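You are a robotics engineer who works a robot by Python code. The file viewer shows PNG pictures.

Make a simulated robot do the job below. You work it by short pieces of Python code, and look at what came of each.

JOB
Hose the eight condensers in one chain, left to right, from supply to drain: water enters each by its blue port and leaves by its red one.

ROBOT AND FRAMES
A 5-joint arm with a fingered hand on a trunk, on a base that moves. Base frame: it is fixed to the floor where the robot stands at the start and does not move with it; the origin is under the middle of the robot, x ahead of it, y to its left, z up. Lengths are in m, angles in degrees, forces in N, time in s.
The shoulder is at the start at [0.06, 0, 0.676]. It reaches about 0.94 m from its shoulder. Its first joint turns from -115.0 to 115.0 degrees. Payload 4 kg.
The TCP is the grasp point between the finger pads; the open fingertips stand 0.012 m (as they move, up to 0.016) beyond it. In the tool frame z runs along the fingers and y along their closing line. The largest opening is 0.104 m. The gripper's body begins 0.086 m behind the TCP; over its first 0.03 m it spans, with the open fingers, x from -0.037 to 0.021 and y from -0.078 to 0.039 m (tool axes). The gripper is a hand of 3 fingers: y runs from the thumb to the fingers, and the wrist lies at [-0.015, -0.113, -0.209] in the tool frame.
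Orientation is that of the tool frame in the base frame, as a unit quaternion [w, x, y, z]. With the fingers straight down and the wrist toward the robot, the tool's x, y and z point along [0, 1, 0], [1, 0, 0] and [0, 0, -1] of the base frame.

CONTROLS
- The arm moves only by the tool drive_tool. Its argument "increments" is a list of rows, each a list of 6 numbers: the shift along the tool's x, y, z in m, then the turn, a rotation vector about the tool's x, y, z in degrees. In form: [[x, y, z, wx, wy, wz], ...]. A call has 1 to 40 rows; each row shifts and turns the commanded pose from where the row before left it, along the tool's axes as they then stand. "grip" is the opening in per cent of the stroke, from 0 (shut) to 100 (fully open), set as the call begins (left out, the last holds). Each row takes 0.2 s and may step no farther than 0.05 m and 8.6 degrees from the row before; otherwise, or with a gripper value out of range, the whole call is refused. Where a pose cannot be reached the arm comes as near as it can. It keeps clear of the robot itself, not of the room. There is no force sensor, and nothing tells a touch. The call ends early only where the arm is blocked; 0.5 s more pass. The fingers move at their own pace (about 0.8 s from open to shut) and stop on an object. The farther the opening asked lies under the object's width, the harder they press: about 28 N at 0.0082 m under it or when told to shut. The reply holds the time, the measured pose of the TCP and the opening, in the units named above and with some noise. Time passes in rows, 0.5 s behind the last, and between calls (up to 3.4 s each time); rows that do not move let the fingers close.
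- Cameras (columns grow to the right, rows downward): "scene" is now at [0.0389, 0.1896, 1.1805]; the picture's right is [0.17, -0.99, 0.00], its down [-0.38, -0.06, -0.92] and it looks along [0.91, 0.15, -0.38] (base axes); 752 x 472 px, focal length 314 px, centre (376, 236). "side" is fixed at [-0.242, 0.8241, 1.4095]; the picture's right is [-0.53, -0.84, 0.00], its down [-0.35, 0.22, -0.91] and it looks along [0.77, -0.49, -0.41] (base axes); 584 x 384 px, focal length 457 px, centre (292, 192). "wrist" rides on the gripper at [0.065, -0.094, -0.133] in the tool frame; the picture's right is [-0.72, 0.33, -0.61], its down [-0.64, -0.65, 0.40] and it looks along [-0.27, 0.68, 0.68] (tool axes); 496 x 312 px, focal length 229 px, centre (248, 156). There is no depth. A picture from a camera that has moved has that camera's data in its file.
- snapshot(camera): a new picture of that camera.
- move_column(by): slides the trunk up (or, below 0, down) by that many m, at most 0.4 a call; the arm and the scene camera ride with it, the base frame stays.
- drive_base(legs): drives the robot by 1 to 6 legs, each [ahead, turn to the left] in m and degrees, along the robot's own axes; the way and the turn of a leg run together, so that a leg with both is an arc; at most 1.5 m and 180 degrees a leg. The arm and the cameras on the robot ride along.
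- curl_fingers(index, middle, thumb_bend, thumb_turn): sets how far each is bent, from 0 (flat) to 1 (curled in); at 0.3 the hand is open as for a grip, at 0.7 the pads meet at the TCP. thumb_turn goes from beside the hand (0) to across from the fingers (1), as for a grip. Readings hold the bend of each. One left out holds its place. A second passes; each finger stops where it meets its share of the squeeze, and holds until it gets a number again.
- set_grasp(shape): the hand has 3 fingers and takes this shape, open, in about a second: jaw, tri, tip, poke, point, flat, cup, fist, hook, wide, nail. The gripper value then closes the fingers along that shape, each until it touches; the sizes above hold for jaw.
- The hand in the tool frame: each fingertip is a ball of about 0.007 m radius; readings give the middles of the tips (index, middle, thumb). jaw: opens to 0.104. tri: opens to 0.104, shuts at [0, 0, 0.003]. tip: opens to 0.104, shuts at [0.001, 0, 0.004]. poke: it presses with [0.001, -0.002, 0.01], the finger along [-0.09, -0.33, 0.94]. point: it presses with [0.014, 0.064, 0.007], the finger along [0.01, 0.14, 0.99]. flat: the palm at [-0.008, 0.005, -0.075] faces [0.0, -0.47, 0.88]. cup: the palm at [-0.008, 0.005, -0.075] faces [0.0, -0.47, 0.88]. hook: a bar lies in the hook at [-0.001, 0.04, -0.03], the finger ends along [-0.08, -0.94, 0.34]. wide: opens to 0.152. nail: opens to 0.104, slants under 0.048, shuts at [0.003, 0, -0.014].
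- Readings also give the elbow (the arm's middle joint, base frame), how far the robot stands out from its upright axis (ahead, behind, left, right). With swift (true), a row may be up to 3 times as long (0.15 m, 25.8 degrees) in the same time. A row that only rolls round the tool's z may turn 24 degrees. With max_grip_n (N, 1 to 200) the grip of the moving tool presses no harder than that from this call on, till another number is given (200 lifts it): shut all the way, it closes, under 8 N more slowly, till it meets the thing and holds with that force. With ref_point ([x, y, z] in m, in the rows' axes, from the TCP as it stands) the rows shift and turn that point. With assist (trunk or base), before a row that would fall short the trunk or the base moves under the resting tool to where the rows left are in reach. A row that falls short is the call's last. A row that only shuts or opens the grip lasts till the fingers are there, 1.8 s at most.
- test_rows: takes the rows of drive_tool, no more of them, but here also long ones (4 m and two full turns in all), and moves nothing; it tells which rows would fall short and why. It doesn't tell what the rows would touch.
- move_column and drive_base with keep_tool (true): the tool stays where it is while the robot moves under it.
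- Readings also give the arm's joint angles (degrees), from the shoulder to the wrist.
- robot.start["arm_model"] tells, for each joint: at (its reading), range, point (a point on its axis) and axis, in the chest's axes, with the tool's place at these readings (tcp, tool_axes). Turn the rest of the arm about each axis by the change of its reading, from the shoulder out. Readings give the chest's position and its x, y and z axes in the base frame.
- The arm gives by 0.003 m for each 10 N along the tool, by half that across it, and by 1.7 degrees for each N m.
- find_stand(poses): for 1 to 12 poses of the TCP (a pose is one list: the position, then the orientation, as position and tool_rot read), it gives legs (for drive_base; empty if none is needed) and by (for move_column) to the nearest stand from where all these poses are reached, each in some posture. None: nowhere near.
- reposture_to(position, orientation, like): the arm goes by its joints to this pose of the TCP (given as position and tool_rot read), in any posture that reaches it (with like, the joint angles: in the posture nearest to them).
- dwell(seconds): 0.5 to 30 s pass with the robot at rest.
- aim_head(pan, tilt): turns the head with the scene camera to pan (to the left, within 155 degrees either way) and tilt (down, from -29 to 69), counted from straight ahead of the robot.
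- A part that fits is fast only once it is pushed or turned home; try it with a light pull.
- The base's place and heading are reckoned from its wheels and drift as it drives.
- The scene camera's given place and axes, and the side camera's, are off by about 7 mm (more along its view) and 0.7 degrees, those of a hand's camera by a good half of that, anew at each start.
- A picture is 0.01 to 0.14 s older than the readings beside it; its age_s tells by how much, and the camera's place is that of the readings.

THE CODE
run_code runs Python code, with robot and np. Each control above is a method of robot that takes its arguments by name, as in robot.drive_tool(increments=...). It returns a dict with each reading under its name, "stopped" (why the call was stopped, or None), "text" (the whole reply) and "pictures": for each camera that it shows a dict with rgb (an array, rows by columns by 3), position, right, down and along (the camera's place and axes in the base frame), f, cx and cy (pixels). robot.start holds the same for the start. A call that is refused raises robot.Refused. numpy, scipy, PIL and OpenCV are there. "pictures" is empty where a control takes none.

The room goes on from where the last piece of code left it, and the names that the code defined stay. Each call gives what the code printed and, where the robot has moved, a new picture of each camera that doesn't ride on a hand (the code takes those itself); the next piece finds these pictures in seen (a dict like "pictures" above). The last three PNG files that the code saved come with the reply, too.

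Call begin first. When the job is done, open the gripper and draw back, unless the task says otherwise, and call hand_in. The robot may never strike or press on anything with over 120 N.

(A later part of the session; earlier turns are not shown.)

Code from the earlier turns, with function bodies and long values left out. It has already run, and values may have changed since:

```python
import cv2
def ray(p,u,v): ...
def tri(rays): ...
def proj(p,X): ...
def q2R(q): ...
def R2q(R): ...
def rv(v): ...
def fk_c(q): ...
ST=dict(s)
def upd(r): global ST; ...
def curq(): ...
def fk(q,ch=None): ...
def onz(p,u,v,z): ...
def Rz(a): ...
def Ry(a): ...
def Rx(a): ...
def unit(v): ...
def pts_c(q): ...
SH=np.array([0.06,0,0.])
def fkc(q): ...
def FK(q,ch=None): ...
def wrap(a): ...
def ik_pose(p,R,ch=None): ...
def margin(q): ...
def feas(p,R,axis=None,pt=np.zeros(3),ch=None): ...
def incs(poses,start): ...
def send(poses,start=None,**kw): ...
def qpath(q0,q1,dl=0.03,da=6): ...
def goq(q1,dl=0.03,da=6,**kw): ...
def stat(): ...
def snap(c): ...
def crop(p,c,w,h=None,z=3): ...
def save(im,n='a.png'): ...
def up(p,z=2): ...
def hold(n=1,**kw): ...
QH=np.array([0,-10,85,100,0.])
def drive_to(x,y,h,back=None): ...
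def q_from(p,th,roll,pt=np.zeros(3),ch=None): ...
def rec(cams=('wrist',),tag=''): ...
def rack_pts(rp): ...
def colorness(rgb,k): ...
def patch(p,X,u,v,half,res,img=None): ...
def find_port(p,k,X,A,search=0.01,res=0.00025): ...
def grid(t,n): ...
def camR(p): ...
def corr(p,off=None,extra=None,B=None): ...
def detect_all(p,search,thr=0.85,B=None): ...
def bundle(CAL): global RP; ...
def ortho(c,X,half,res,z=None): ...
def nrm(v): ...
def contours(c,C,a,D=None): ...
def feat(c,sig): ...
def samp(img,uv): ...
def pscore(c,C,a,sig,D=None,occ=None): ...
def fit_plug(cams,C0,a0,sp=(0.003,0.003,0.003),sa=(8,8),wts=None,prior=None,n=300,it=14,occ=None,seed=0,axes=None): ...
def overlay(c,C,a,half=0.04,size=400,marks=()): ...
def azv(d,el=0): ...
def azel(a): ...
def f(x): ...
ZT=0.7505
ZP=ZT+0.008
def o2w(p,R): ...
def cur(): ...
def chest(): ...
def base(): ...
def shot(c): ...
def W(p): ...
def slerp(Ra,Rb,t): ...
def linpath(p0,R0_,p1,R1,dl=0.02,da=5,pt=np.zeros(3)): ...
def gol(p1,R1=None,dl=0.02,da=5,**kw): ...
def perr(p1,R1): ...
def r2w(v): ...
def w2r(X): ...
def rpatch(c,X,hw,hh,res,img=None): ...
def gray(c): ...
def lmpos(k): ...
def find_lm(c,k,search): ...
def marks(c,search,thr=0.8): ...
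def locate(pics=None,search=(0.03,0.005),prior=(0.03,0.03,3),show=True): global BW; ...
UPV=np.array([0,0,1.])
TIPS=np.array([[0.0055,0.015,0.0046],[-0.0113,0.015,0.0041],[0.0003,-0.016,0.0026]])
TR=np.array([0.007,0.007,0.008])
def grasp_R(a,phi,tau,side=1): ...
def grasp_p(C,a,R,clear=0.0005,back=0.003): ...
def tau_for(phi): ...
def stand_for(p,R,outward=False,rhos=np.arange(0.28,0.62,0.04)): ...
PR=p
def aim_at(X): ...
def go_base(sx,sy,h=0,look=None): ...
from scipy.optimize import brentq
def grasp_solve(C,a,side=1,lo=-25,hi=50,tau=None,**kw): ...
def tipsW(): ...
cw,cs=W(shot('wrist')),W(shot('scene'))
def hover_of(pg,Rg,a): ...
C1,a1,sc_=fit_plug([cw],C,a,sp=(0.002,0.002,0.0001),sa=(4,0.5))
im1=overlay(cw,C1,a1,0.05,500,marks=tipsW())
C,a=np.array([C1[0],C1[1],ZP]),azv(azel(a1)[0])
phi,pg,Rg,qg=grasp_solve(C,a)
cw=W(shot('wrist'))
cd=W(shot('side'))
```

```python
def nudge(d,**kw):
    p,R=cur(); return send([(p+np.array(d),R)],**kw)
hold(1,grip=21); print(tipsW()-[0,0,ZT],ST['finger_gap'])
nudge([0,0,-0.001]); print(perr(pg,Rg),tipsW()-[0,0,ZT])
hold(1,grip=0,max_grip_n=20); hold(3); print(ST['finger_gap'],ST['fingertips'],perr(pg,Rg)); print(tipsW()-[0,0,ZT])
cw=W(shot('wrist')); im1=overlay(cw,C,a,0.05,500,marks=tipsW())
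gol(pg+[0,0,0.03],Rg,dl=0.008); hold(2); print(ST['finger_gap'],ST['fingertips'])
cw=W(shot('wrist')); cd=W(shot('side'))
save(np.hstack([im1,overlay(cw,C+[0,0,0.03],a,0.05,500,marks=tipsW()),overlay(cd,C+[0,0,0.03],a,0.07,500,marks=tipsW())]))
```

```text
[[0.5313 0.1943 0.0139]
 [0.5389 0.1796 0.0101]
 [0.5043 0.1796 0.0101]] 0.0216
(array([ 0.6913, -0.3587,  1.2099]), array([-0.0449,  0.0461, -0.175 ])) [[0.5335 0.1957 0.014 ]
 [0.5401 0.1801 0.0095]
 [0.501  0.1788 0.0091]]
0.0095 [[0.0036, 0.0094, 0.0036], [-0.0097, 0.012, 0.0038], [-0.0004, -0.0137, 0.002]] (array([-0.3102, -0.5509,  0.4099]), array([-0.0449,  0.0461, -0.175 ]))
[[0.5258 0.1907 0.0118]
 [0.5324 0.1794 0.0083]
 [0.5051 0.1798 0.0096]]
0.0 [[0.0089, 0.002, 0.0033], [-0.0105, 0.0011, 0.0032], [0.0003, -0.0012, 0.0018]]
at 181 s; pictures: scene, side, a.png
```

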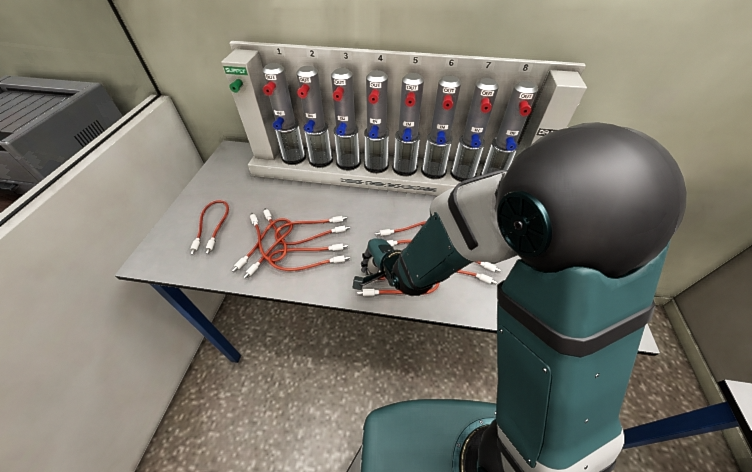

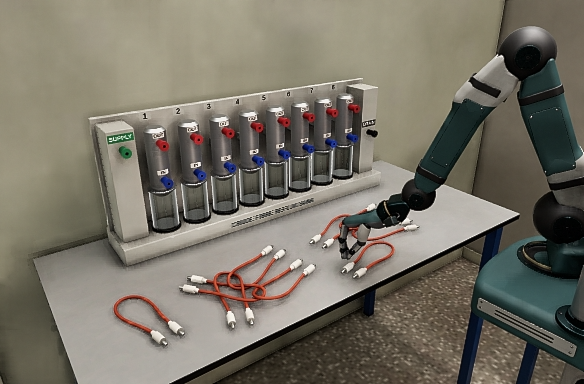

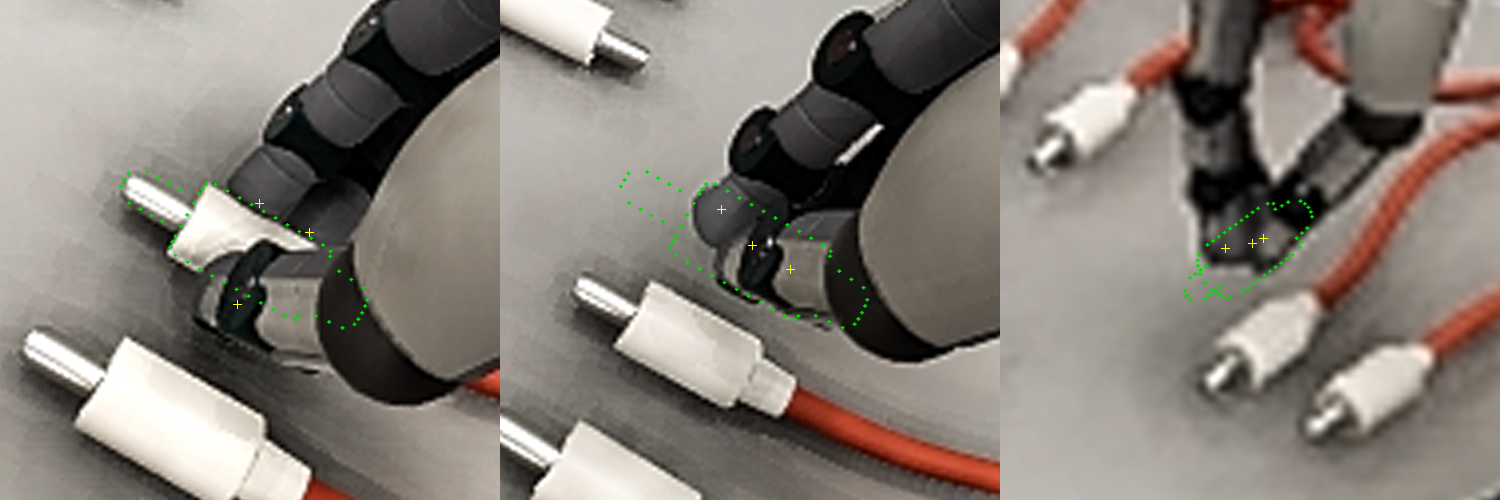

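```python
hold(1,grip=30); gol(pg+[0,0,0.15],Rg)
goq([-38,-8,62,120,125],da=8); 
upd(robot.aim_head(pan=0,tilt=25)); hold(1)
ims=[]
for sh in ('nail','tri','tip'):
    upd(robot.set_grasp(shape=sh))
    for g in ((50,35,25,15,8,0) if sh=='nail' else (15,)):
        hold(1,grip=g); hold(2); print(sh,g,ST['finger_gap'],ST['fingertips'],ST['bend'])
        if g in(35,25,15,0):
            c=W(shot('scene')); tp,R=cur(); ims.append(overlay(c,tp-R[:,2]*0.025,None,0.06,500,marks=[*tipsW(),tp]))
print(R.T@unit(tp-c['position']))
save(grid(ims,3))
```

```text
nail 50 0.0527 [[0.0004, 0.0332, -0.0108], [-0.0086, -0.0035, -0.0469], [0.0, -0.0337, -0.0119]] [0.57, 0.93, 0.38, 1.0]
nail 35 0.0368 [[0.0019, 0.0251, -0.0137], [-0.0086, -0.0035, -0.0469], [0.0008, -0.0255, -0.0154]] [0.67, 0.93, 0.45, 1.0]
nail 25 0.0259 [[0.0021, 0.0192, -0.0139], [-0.0086, -0.0039, -0.0465], [0.0019, -0.0213, -0.0152]] [0.71, 0.93, 0.5, 1.0]
nail 15 0.0157 [[0.0035, 0.0147, -0.0136], [-0.0098, -0.0044, -0.0467], [0.0029, -0.0164, -0.0148]] [0.73, 0.93, 0.5, 1.0]
nail 8 0.0081 [[0.0029, 0.0116, -0.0138], [-0.0098, -0.0044, -0.0467], [0.0031, -0.0121, -0.0151]] [0.74, 0.93, 0.5, 1.0]
nail 0 0.0002 [[0.0046, 0.004, -0.0135], [-0.0083, -0.0038, -0.0562], [0.0027, -0.0058, -0.0163]] [0.77, 0.99, 0.52, 1.0]
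tri 15 0.0142 [[0.0087, 0.0155, 0.0042], [-0.0094, 0.0149, 0.0039], [-0.0008, -0.016, 0.004]] [0.64, 0.64, 0.65, 1.0]
tip 15 0.0144 [[-0.0007, 0.0141, 0.004], [-0.0087, -0.004, -0.0471], [-0.0003, -0.0151, 0.003]] [0.64, 0.93, 0.65, 1.0]
[0.787  0.3868 0.4806]
at 209 s; pictures: scene, side, a.png
```

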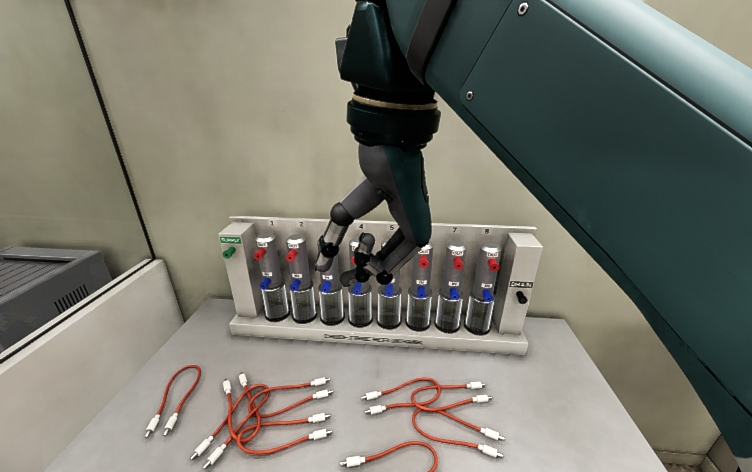

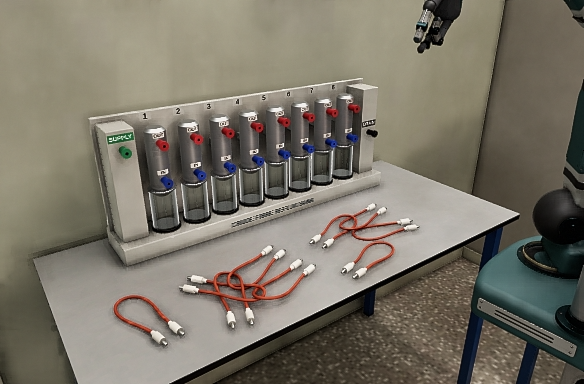

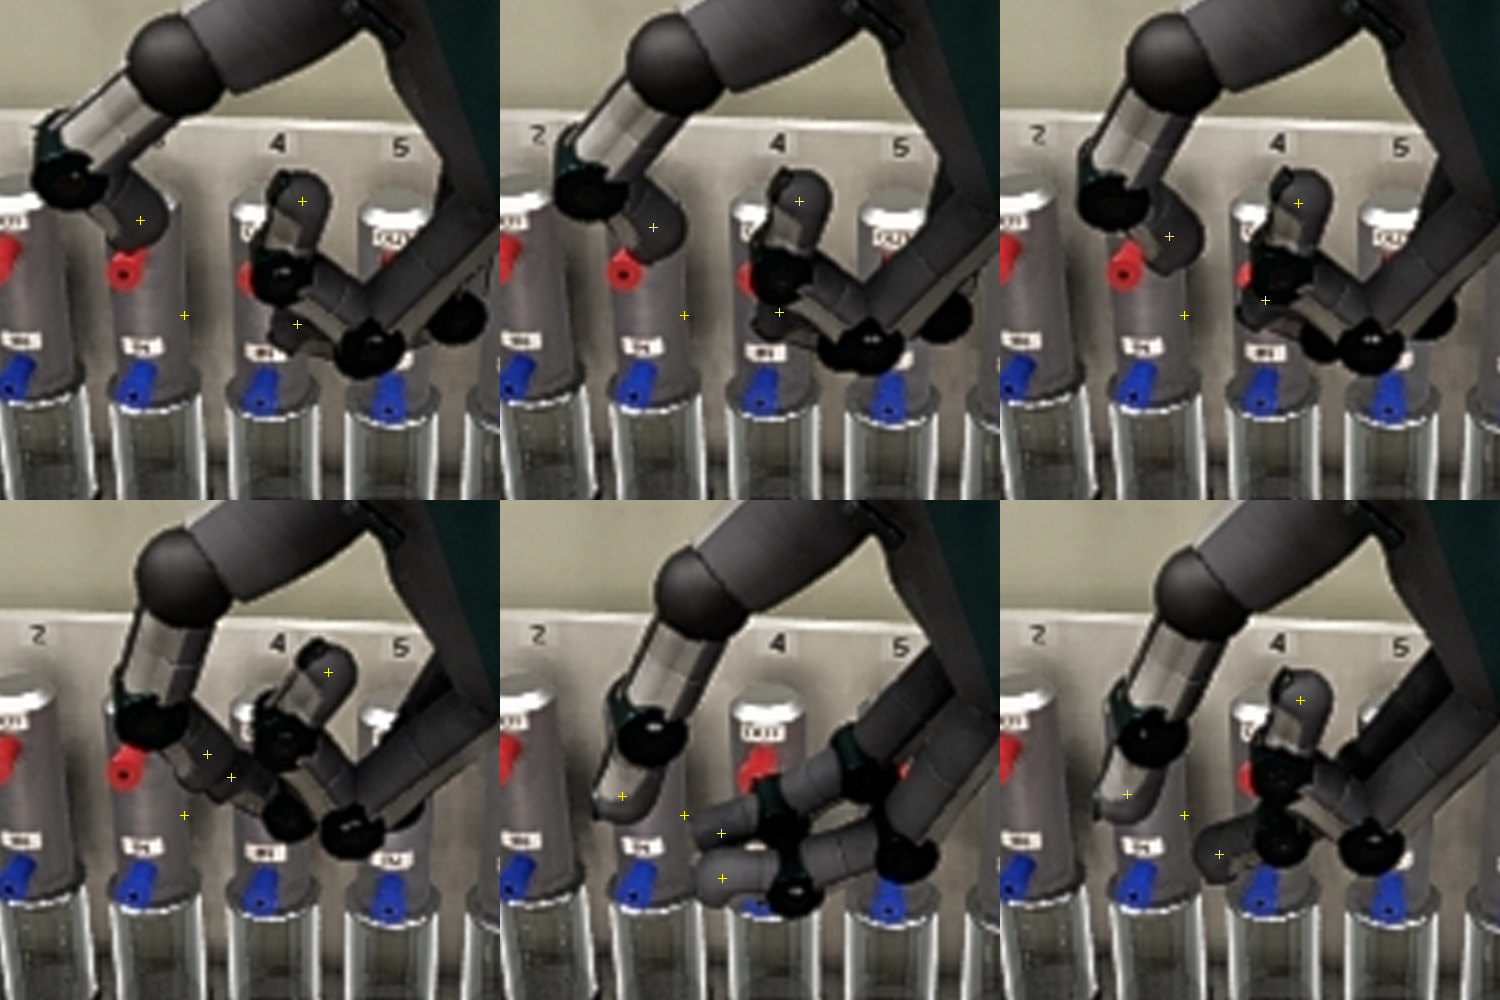

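```python
upd(robot.set_grasp(shape='nail')); hold(1,grip=26)
TIPS_J=TIPS.copy()
NT=np.array([[0.0035,0.0147,-0.0136],[0.0029,-0.0164,-0.0148]])
def grasp_p(C,a,R,clear=0.0,back=0.0,mode='nail'):
    n=unit(np.cross(UPV,a))
    if mode=='nail': T=NT[[0,0,1]]@R.T
    else: T=TIPS_J@R.T
    f=(T[0]+T[1])/2; p=C-a*((f+T[2])@a/2+back)
    sg=np.sign((f-T[2])@n); p=p-n*((f@n-sg*0.007+T[2]@n+sg*0.008)/2)
    p[2]=ZT+clear-np.min(T[:,2]-TR)
    return p
phi,pg,Rg,qg=grasp_solve(C,a,tau=0); print(phi,pg,qg)
goq(ik_pose(pg+[0,0,0.12],Rg)[0],da=8); gol(hover_of(pg,Rg,a)+[0,0,0.005],Rg); hold(1); aim_at(C+[0.1,0,0.05])
cw=W(shot('wrist'))
C1,a1,sc_=fit_plug([cw],C,a,sp=(0.003,0.003,0.0001),sa=(6,0.5)); print(C1,azel(a1),sc_)
im1=overlay(cw,C1,a1,0.05,500,marks=tipsW())
C,a=np.array([C1[0],C1[1],ZP]),azv(azel(a1)[0])
phi,pg,Rg,qg=grasp_solve(C,a,tau=0); print(phi,pg,qg,margin(qg))
gol(pg+[0,0,0.028],Rg); gol(pg+[0,0,0.005],Rg,dl=0.008); print(perr(pg,Rg))
for i in range(4):
    nudge([0,0,-0.0015]); print(perr(pg,Rg),tipsW()[[0,2],2]-ZT)
cw=W(shot('wrist')); cd=W(shot('side'))
save(np.hstack([im1,overlay(cw,C,a,0.05,500,marks=tipsW()),overlay(cd,C,a,0.07,500,marks=tipsW())]))
```

```text
14.197147717179107 [0.5184 0.1861 0.7435] [-26.3546  24.5749 137.9693 -21.8112  22.808 ]
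[0.5138 0.1847 0.7585] [107.5   0.2] [62.8]
14.302228800392195 [0.514  0.1852 0.7435] [-26.5767  24.2505 138.745  -22.2951  22.9657] 8.254977443325458
(array([-0.8446,  2.5077, 10.4431]), array([-0.2297,  0.5062, -0.0002]))
(array([-0.6368,  3.5061, 11.0431]), array([-0.1859,  0.7566,  0.0281])) [0.017  0.0191]
(array([-1.1297,  4.41  , 11.5431]), array([-0.2211,  0.9236, -0.0439])) [0.0175 0.0207]
(array([-0.7297,  4.4069, 11.5431]), array([-0.2241,  0.9437, -0.2027])) [0.0175 0.0207]
(array([-0.729 ,  4.5069, 10.3431]), array([-0.2396,  1.115 , -0.2498])) [0.0162 0.0196]
at 225 s; pictures: scene, side, a.png
```

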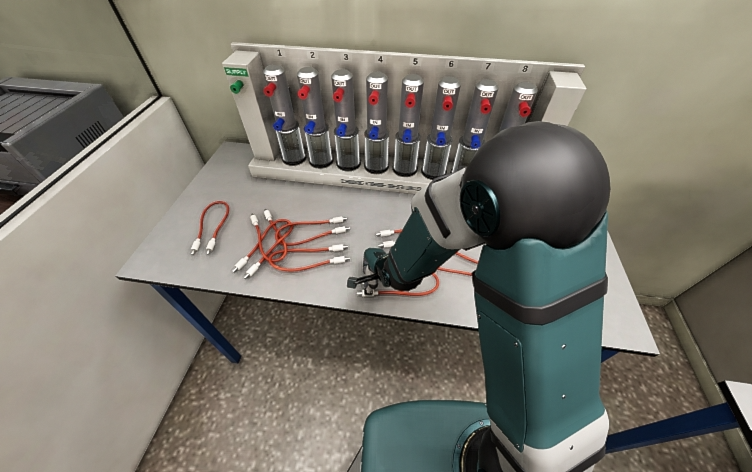

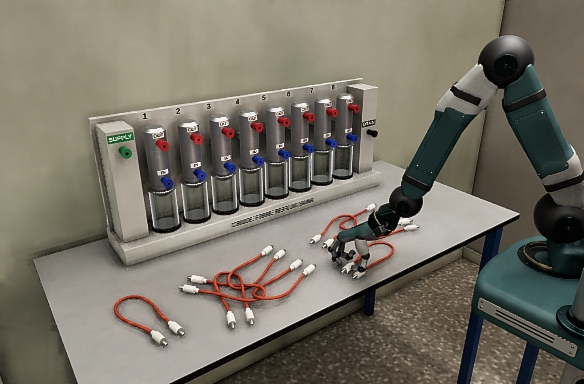

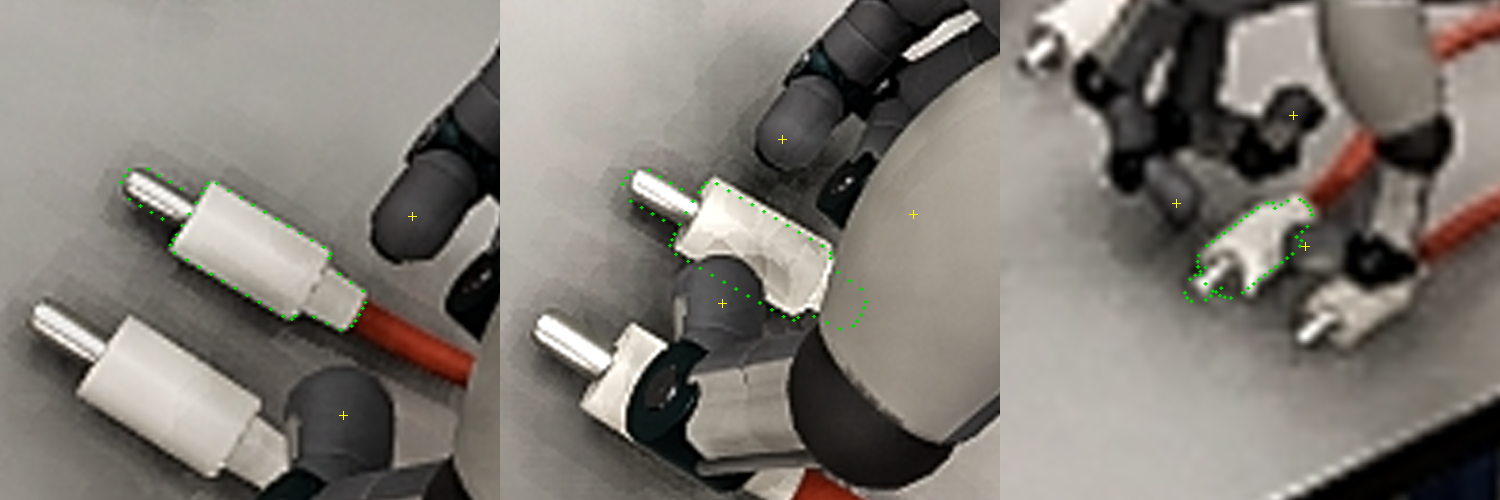

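```python
nudge([0,0,0.025]); gol(pg+[0,0,0.12],Rg); upd(robot.set_grasp(shape='jaw')); hold(1,grip=25)
goq(QH,da=8)
R=grasp_R(a,-1,0); p_=grasp_p(C,a,R,mode='jaw'); az,sts=stand_for(p_,R,rhos=[0.33]); print(az,sts)
go_base(*sts[0][1],10)
phi,pg,Rg,qg=grasp_solve(C,a,tau=0,mode='jaw'); print(phi,pg,qg)
goq(ik_pose(pg+[0,0,0.12],Rg)[0],da=8); gol(hover_of(pg,Rg,a),Rg); hold(1); aim_at(C+[0.1,0,0.05])
cw=W(shot('wrist'))
C1,a1,sc_=fit_plug([cw],C,a,sp=(0.003,0.003,0.0001),sa=(6,0.5)); print(C1,azel(a1),sc_)
im1=overlay(cw,C1,a1,0.05,500,marks=tipsW())
C,a=np.array([C1[0],C1[1],ZP]),azv(azel(a1)[0])
phi,pg,Rg,qg=grasp_solve(C,a,tau=0,mode='jaw'); print(phi,pg,qg,margin(qg))
gol(pg+[0,0,0.025],Rg); gol(pg+[0,0,0.005],Rg,dl=0.008); print(perr(pg,Rg))
for i in range(5):
    nudge([0,0,-0.0015]); print(perr(pg,Rg),tipsW()[:,2]-ZT)
cw=W(shot('wrist')); cd=W(shot('side'))
save(np.hstack([im1,overlay(cw,C,a,0.05,500,marks=tipsW()),overlay(cd,C,a,0.07,500,marks=tipsW())]))
```

```text
16.17328559755421 [(0.33, array([0.092, 0.049]))]
locate n [11] shift mm/deg [-1.27 -3.14  0.39] med px 0.08
locate n [12] shift mm/deg [-0.07  0.18 -0.02] med px 0.09
shoulder [0.0933 0.0492 0.9749] [ 0.0342  0.0387 10.0616]
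-0.9626550435174189 [0.5133 0.186  0.7622] [ -6.1687  19.9874 136.2299 -13.2296  -1.59  ]
[0.514  0.184  0.7585] [107.9   0.1] [61.8]
-1.3024236705425765 [0.5136 0.1853 0.7622] [ -6.1125  19.9837 136.2056 -13.2105  -2.1542] 10.794434349945789
(array([0.1861, 0.9667, 5.9762]), array([0.0262, 0.2921, 0.0063]))
(array([0.2871, 1.7666, 4.1762]), array([0.0262, 0.2921, 0.0063])) [0.0118 0.0121 0.0132]
(array([0.4855, 0.4664, 3.1762]), array([0.0262, 0.2921, 0.0063])) [0.0108 0.0111 0.0122]
(array([-0.1125,  2.1671,  2.2762]), array([0.1863, 0.3172, 0.0066])) [0.0099 0.0102 0.0113]
(array([0.4866, 1.3664, 0.6762]), array([0.1863, 0.3172, 0.0066])) [0.0083 0.0086 0.0097]
(array([0.586 , 0.8663, 0.2762]), array([0.2114, 0.1571, 0.0084])) [0.008  0.0083 0.0092]
at 254 s; pictures: scene, side, a.png
```

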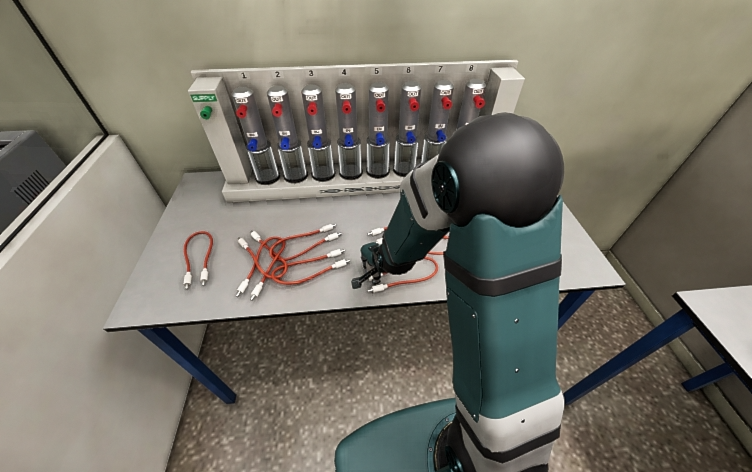

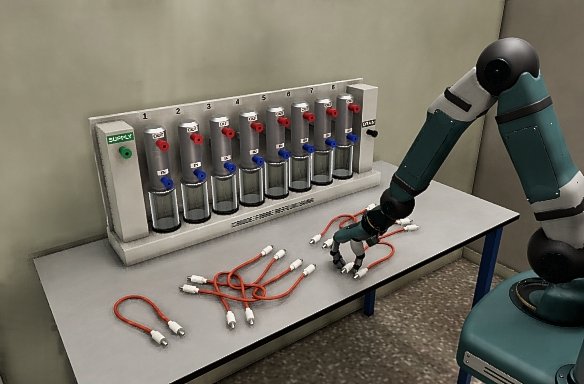

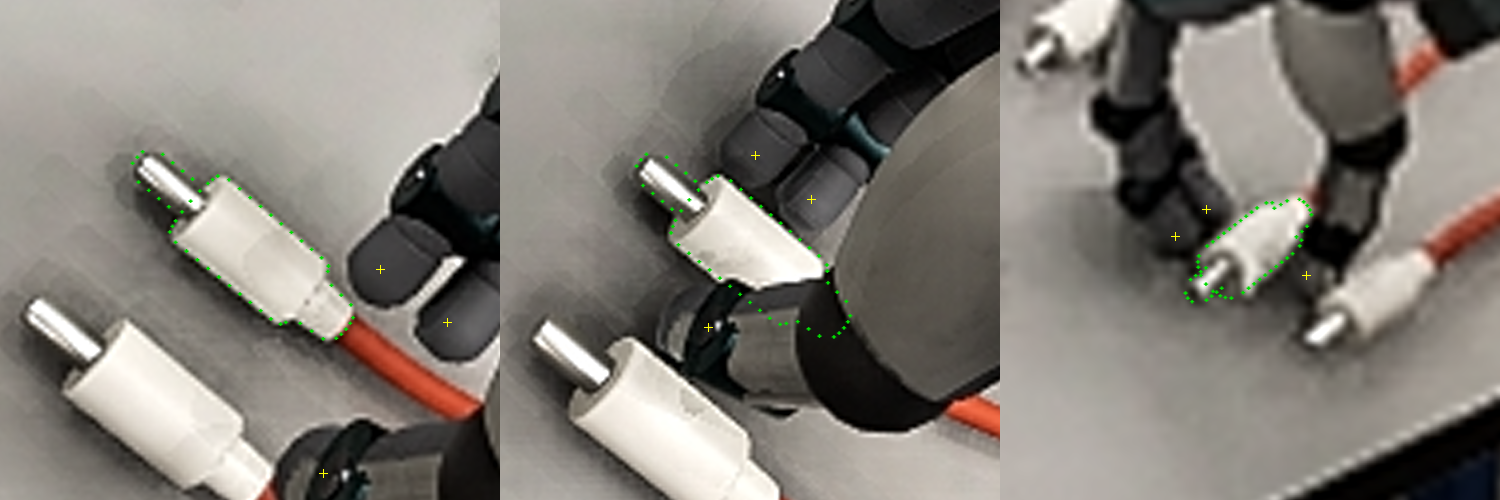

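```python
for i in range(2):
    nudge([0,0,-0.001]); print(perr(pg,Rg),tipsW()[:,2]-ZT,ST['fingertips'])
hold(1,grip=0,max_grip_n=5); hold(3); print(ST['finger_gap'],ST['fingertips'],perr(pg,Rg)); print(tipsW()-[0,0,ZT])
cw=W(shot('wrist')); im1=overlay(cw,C,a,0.05,500,marks=tipsW())
gol(pg+[0,0,0.03],Rg,dl=0.005); hold(2); print(ST['finger_gap'],ST['fingertips'])
cw=W(shot('wrist')); cd=W(shot('side'))
save(np.hstack([im1,overlay(cw,C+[0,0,0.03],a,0.05,500,marks=tipsW()),overlay(cd,C+[0,0,0.03],a,0.07,500,marks=tipsW())]))
```

```text
(array([ 2.0874,  2.0644, -1.0238]), array([ 0.2365, -0.0029,  0.0103])) [0.0067 0.007  0.0079] [[0.0058, 0.0189, 0.0039], [-0.0107, 0.0198, 0.0039], [0.0001, -0.0209, 0.0028]]
(array([ 1.9877,  2.2646, -0.6238]), array([0.2114, 0.1571, 0.0084])) [0.0071 0.0074 0.0083] [[0.0058, 0.0189, 0.0039], [-0.0107, 0.0198, 0.0039], [0.0001, -0.0209, 0.0028]]
0.0085 [[0.0063, 0.01, 0.004], [-0.0111, 0.0119, 0.0041], [-0.0001, -0.0161, 0.0039]] (array([ 0.4854,  0.3664, -0.0238]), array([0.1863, 0.3172, 0.0066]))
[[0.5217 0.1947 0.0075]
 [0.5288 0.1787 0.0077]
 [0.4988 0.1806 0.0079]]
0.0082 [[0.0056, 0.0104, 0.0048], [-0.0111, 0.0119, 0.0041], [0.0002, -0.0152, 0.0027]]
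at 259 s; pictures: scene, side, a.png
```

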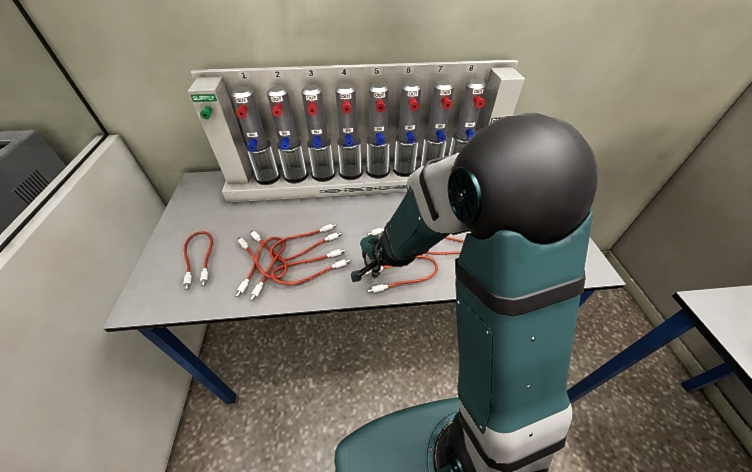

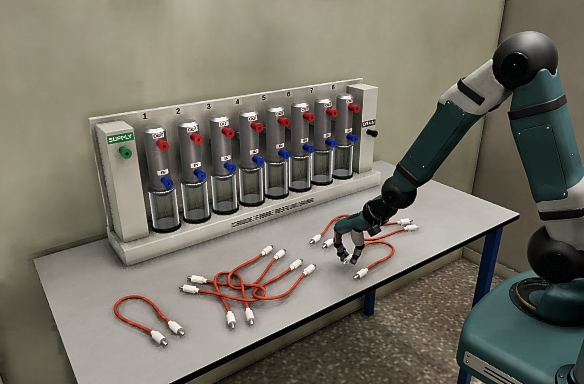

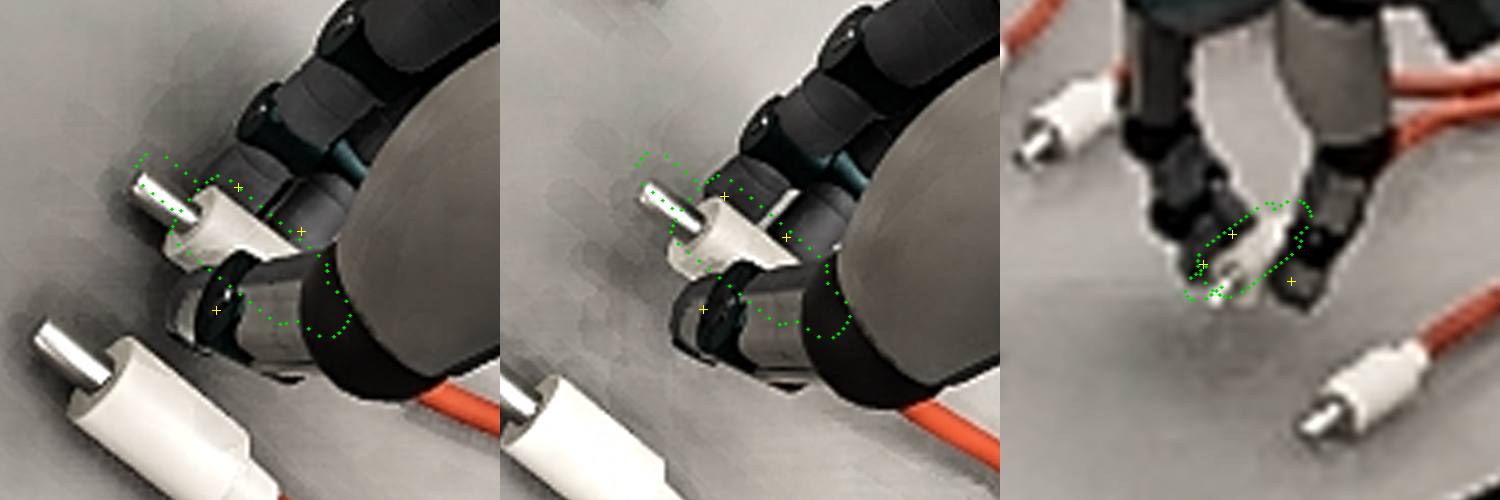

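```python
def finger_occ(c,C,a):
    """weights for contour points hidden by the fingers"""
    P,N,T,K=contours(c,C[None],a[None]); P=P[0]; tp,R=cur(); ft=np.array(ST['fingertips'])
    sph=[]
    for f_,d,r in ((ft[0],[0.1,0.6,-0.8],0.008),(ft[1],[-0.1,0.6,-0.8],0.008),(ft[2],[0.05,-0.4,-0.9],0.0095)):
        for t in np.arange(0,0.05,0.005): sph.append((tp+R@(f_+unit(d)*t),r+t*0.05))
    w=np.ones(len(P))
    for X,r in sph:
        d=nrm(P-c['position']); t=d@(X-c['position']); dist=np.linalg.norm(c['position']+d*t[:,None]-X,axis=1)
        w[(dist<r)&(t<np.linalg.norm(P-c['position'],axis=1))]=0
    return w
def inhand(Ct,at,cams=('wrist','scene','side'),sp=(0.002,0.0015,0.002),sa=(5,8),wts=None,pics=None,half=0.04,size=400):
    tp,R=cur(); cs_=pics or [W(shot(c)) for c in cams]
    wts=wts or [{'wrist':1,'scene':0.5,'side':0.35}[c['cam']] for c in cs_]
    C,a=tp+R@Ct,R@at
    for k in range(2):
        occ=[finger_occ(c,C,a) for c in cs_]
        C,a,sc_=fit_plug(cs_,C,a,sp=np.array(sp)/(1+k),sa=np.array(sa)/(1+k),wts=wts,occ=occ,axes=R[:,1],seed=k,it=11)
    Ct,at=R.T@(C-tp),R.T@a
    print('in hand C',np.round(Ct*1000,1),'yaw,phi',np.round(np.degrees([np.arcsin(at[1]),np.arctan2(at[2],abs(at[0]))]),1),sc_)
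    return Ct,at,np.hstack([overlay(c,C,a,half,size,marks=tipsW()) for c in cs_])
gol(pg+[0,0,0.15],Rg,dl=0.01); hold(2); print(ST['finger_gap'],ST['fingertips'])
Ct,at,im=inhand(np.array([0,-0.002,0.003]),np.array([1.,0,0]))
save(im)
```

```text
0.0057 [[0.0061, 0.0065, 0.004], [-0.011, 0.0092, 0.0037], [-0.0011, -0.0104, 0.0027]]
in hand C [-3.7 -2.3  5.2] yaw,phi [  8.1 -30.3] [13.4, 25.4, 25.0]
at 262 s; pictures: scene, side, a.png
```

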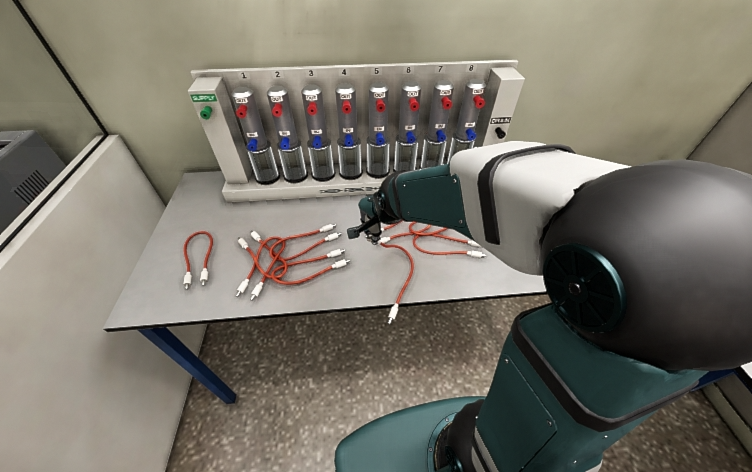

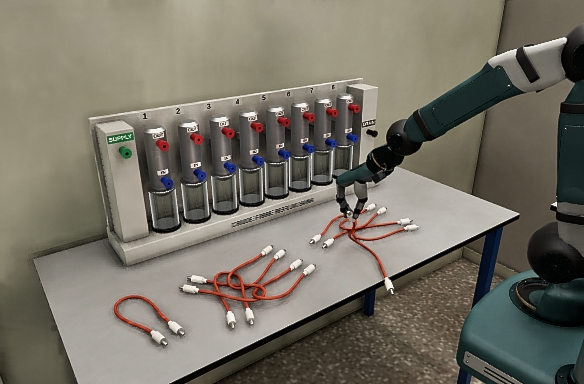

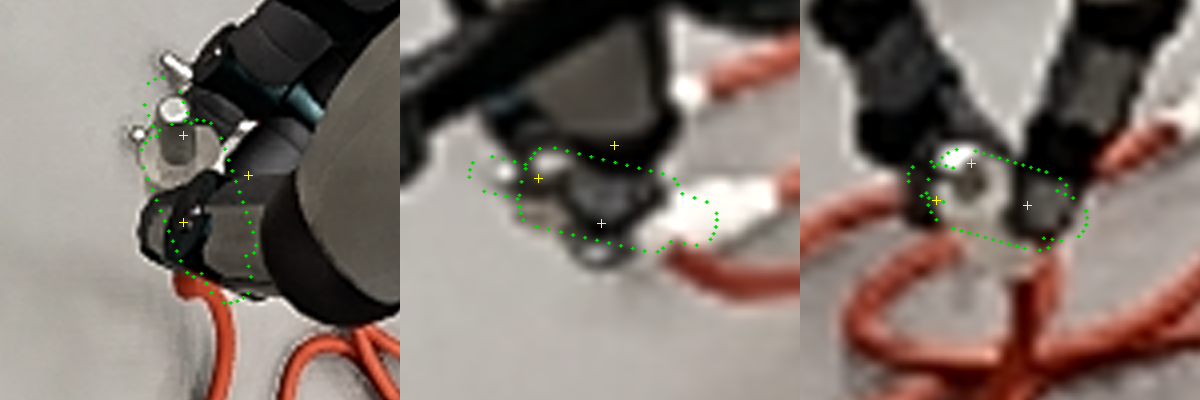

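```python
gol([0.62,0.21,0.88],Rg,dl=0.015); print(ST['finger_gap'],ST['fingertips'])
gol([0.74,0.235,0.82],Rg,dl=0.012); print(ST['finger_gap'],ST['fingertips'])
cw=W(shot('wrist')); cd=W(shot('side')); cs=W(shot('scene')); tp,R=cur()
save(np.hstack([overlay(c,tp,None,0.04,400,marks=tipsW()) for c in (cw,cs,cd)]))
```

```text
0.0057 [[0.0058, 0.0077, 0.0041], [-0.011, 0.0092, 0.0037], [-0.0011, -0.0104, 0.0027]]
0.004 [[0.0063, 0.0089, 0.0046], [-0.011, 0.0092, 0.0037], [0.0014, -0.0123, 0.0033]]
at 268 s; pictures: scene, side, a.png
```

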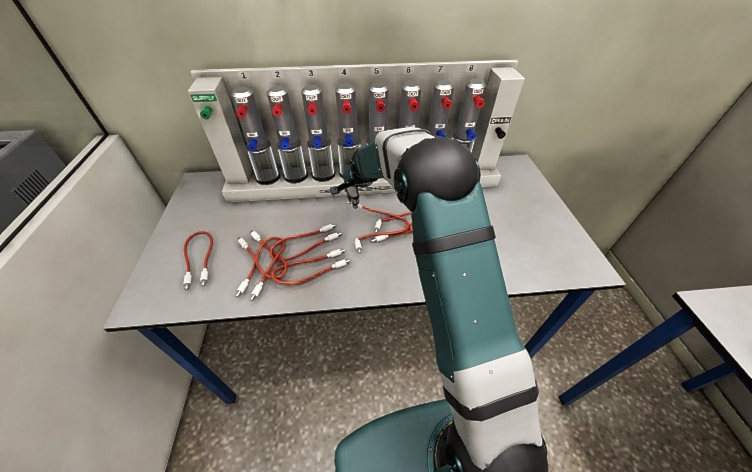

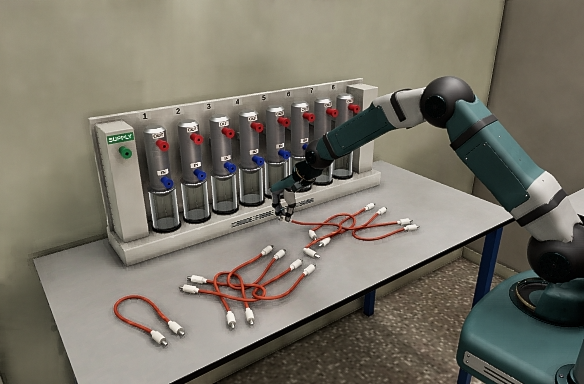

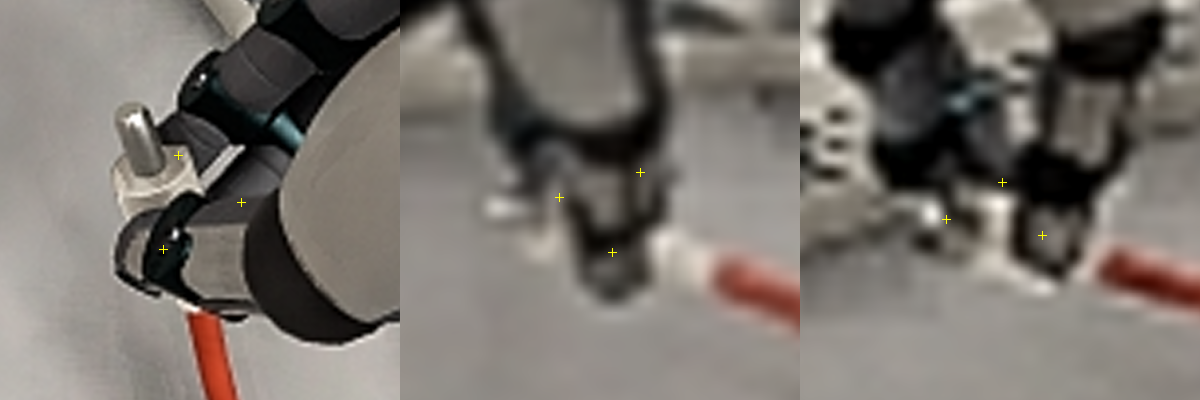

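```python
def at_of(yaw,phi): y,f=np.radians([yaw,phi]); return np.array([np.cos(y)*np.cos(f),np.sin(y),np.cos(y)*np.sin(f)])
Ct,at,im=inhand(np.array([0,-0.002,0.008]),at_of(15,-25),pics=[cw,cs,cd],sp=(0.004,0.003,0.004),sa=(10,12),size=500)
for f_ in np.array(ST['fingertips']):
    d=f_-Ct; print('along %.1f radial %.1f'%(d@at*1000,np.linalg.norm(d-at*(d@at))*1000),np.round((d-at*(d@at))*1000,1))
save(np.vstack([im,np.hstack([overlay(c,tp+R@Ct,None,0.04,500) for c in (cw,cs,cd)])]))
```

```text
in hand C [-0.1 -2.   9. ] yaw,phi [  1.3 -35.7] [19.4, 17.5, 32.7]
along 8.0 radial 10.7 [-0.1 10.7  0.3]
along -5.5 radial 15.5 [-6.4 11.3 -8.5]
along 4.3 radial 11.0 [ -2.  -10.4  -3.1]
at 268 s; pictures: a.png
```

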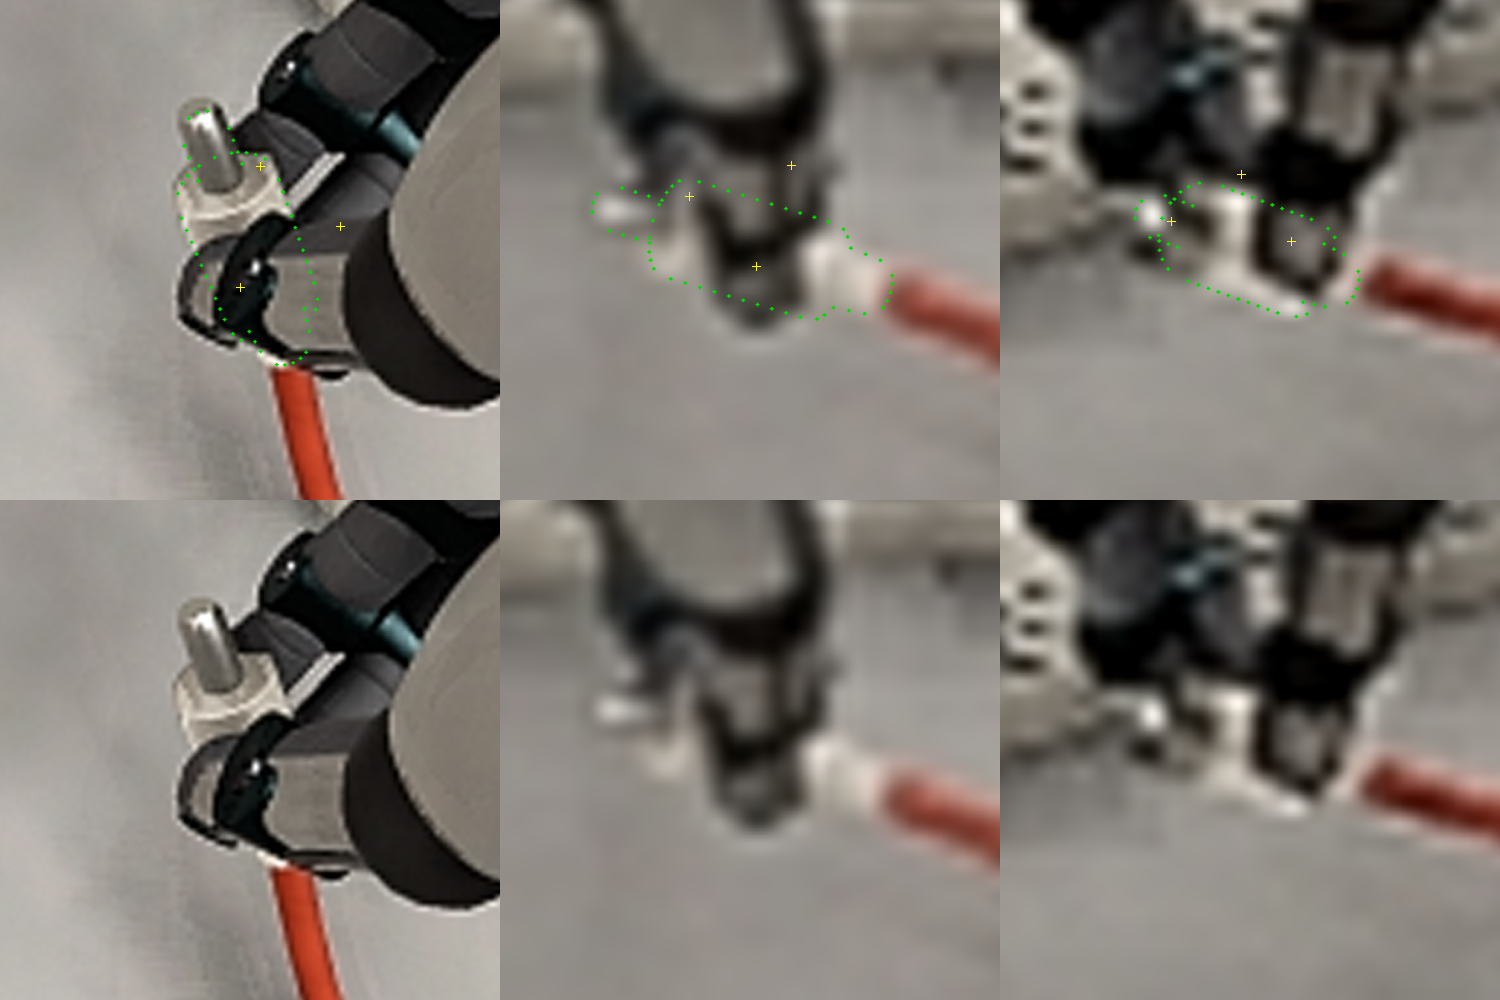

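```python
def show_grip(tag=''):
    print(tag,'gap',ST['finger_gap'],(np.array(ST['fingertips'])*1000).round(1).tolist(),ST['bend'])
gol([0.74,0.235,0.785],Rg,dl=0.008); show_grip('low')
ims=[]
for F in (3,5,10,18,28,5):
    hold(4,max_grip_n=F); show_grip(F); tp,R=cur()
    ims.append(overlay(W(shot('wrist')),tp,None,0.03,300,marks=tipsW()))
save(np.hstack(ims))
```

```text
low gap 0.0001 [[6.2, 3.8, 3.7], [-10.5, 4.5, 3.1], [-1.0, -4.7, 3.3]] [0.69, 0.71, 0.7, 1.0]
3 gap 0.0001 [[6.5, 4.1, 4.6], [-10.5, 4.5, 3.1], [-1.0, -4.7, 3.3]] [0.68, 0.71, 0.7, 1.0]
5 gap 0.0001 [[6.7, 3.8, 4.2], [-10.5, 4.5, 3.1], [-1.0, -3.9, 2.8]] [0.7, 0.71, 0.7, 1.0]
10 gap 0.0001 [[6.7, 3.8, 4.2], [-10.5, 4.5, 3.1], [-1.1, -2.6, 2.2]] [0.7, 0.71, 0.7, 1.0]
18 gap 0.0001 [[5.8, 2.1, 4.1], [-10.9, 4.0, 3.5], [-3.2, -1.7, 2.2]] [0.71, 0.71, 0.7, 1.0]
28 gap 0.0001 [[5.2, -1.7, 1.7], [-12.4, 5.5, 4.0], [-3.4, 3.1, 0.3]] [0.72, 0.71, 0.7, 1.0]
5 gap 0.0001 [[5.8, -1.4, 2.4], [-11.3, 5.5, 4.9], [-3.5, -0.6, 1.4]] [0.71, 0.7, 0.7, 1.0]
at 279 s; pictures: scene, side, a.png
```

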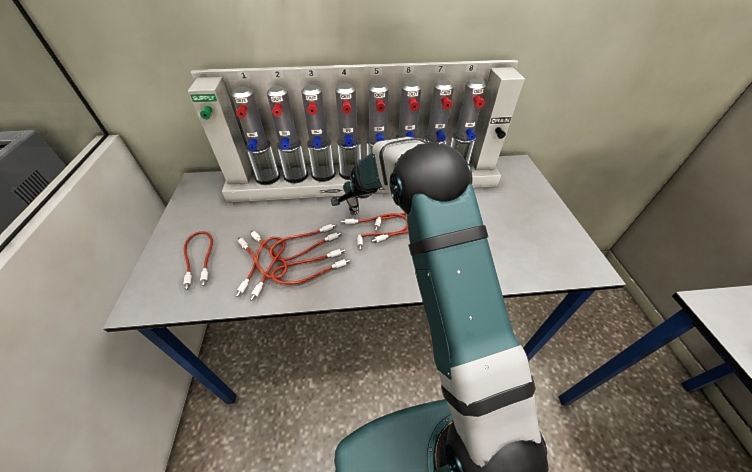

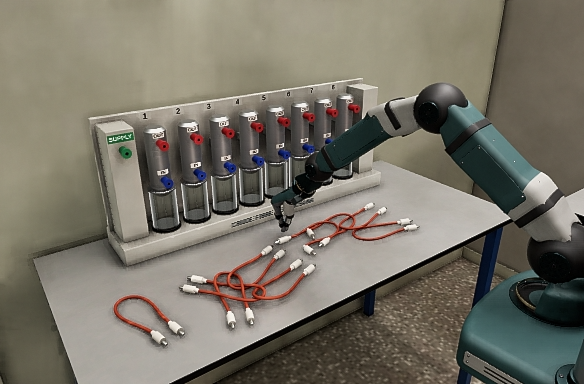

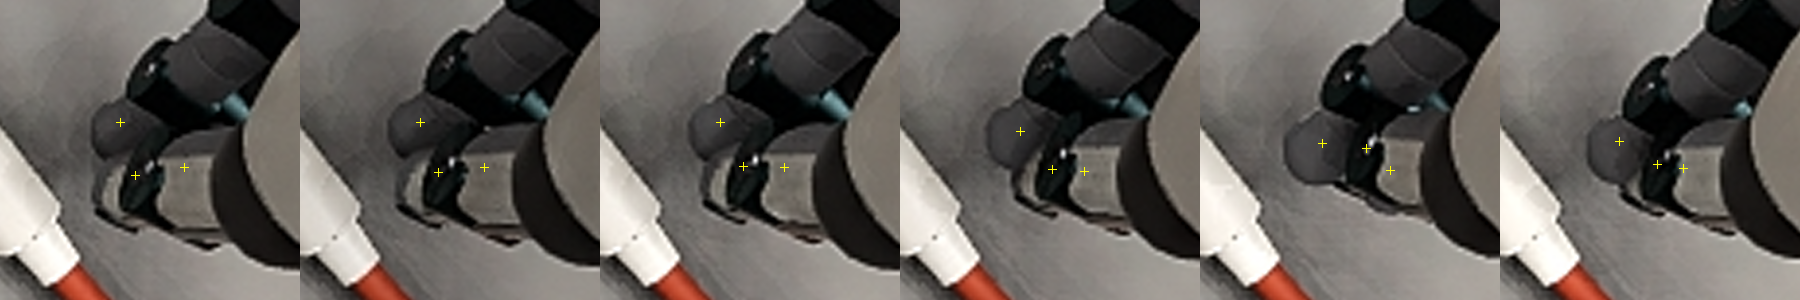

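```python
hold(1,grip=30); gol([0.70,0.22,0.90],Rg)
q,x=q_from(np.array([0.58,0.18,0.88]),165,75); goq(q); hold(1)
cw=W(shot('wrist'))
def topview(c,x0=0.40,x1=0.86,y0=-0.25,y1=0.80,res=0.0007,z=None,gridm=0.05):
    z=ZP if z is None else z
    xs=np.arange(x1,x0,-res); ys=np.arange(y1,y0,-res)
    G=np.stack([xs[:,None]+0*ys[None],ys[None]+0*xs[:,None],np.full((len(xs),len(ys)),z)],-1)
    uv=proj(c,G).astype(np.float32)-0.5; im=cv2.remap(c['rgb'],uv[...,0],uv[...,1],cv2.INTER_CUBIC,borderMode=cv2.BORDER_CONSTANT)
    for x in np.arange(np.ceil(x0/gridm)*gridm,x1,gridm):
        for y in np.arange(np.ceil(y0/gridm)*gridm,y1,gridm): cv2.drawMarker(im,(int(round((y1-y)/res)),int(round((x1-x)/res))),(0,0,255),cv2.MARKER_CROSS,5,1)
        cv2.putText(im,'%.2f'%x,(2,int((x1-x)/res)+4),0,0.4,(0,0,255),1,cv2.LINE_AA)
    for y in np.arange(np.ceil(y0/gridm)*gridm,y1,gridm): cv2.putText(im,'%.2f'%y,(int((y1-y)/res)-14,12),0,0.4,(0,0,255),1,cv2.LINE_AA)
    return im
save(topview(cw,0.5,0.84,-0.1,0.4,0.0005))
```

```text
at 288 s; pictures: scene, side, a.png
```

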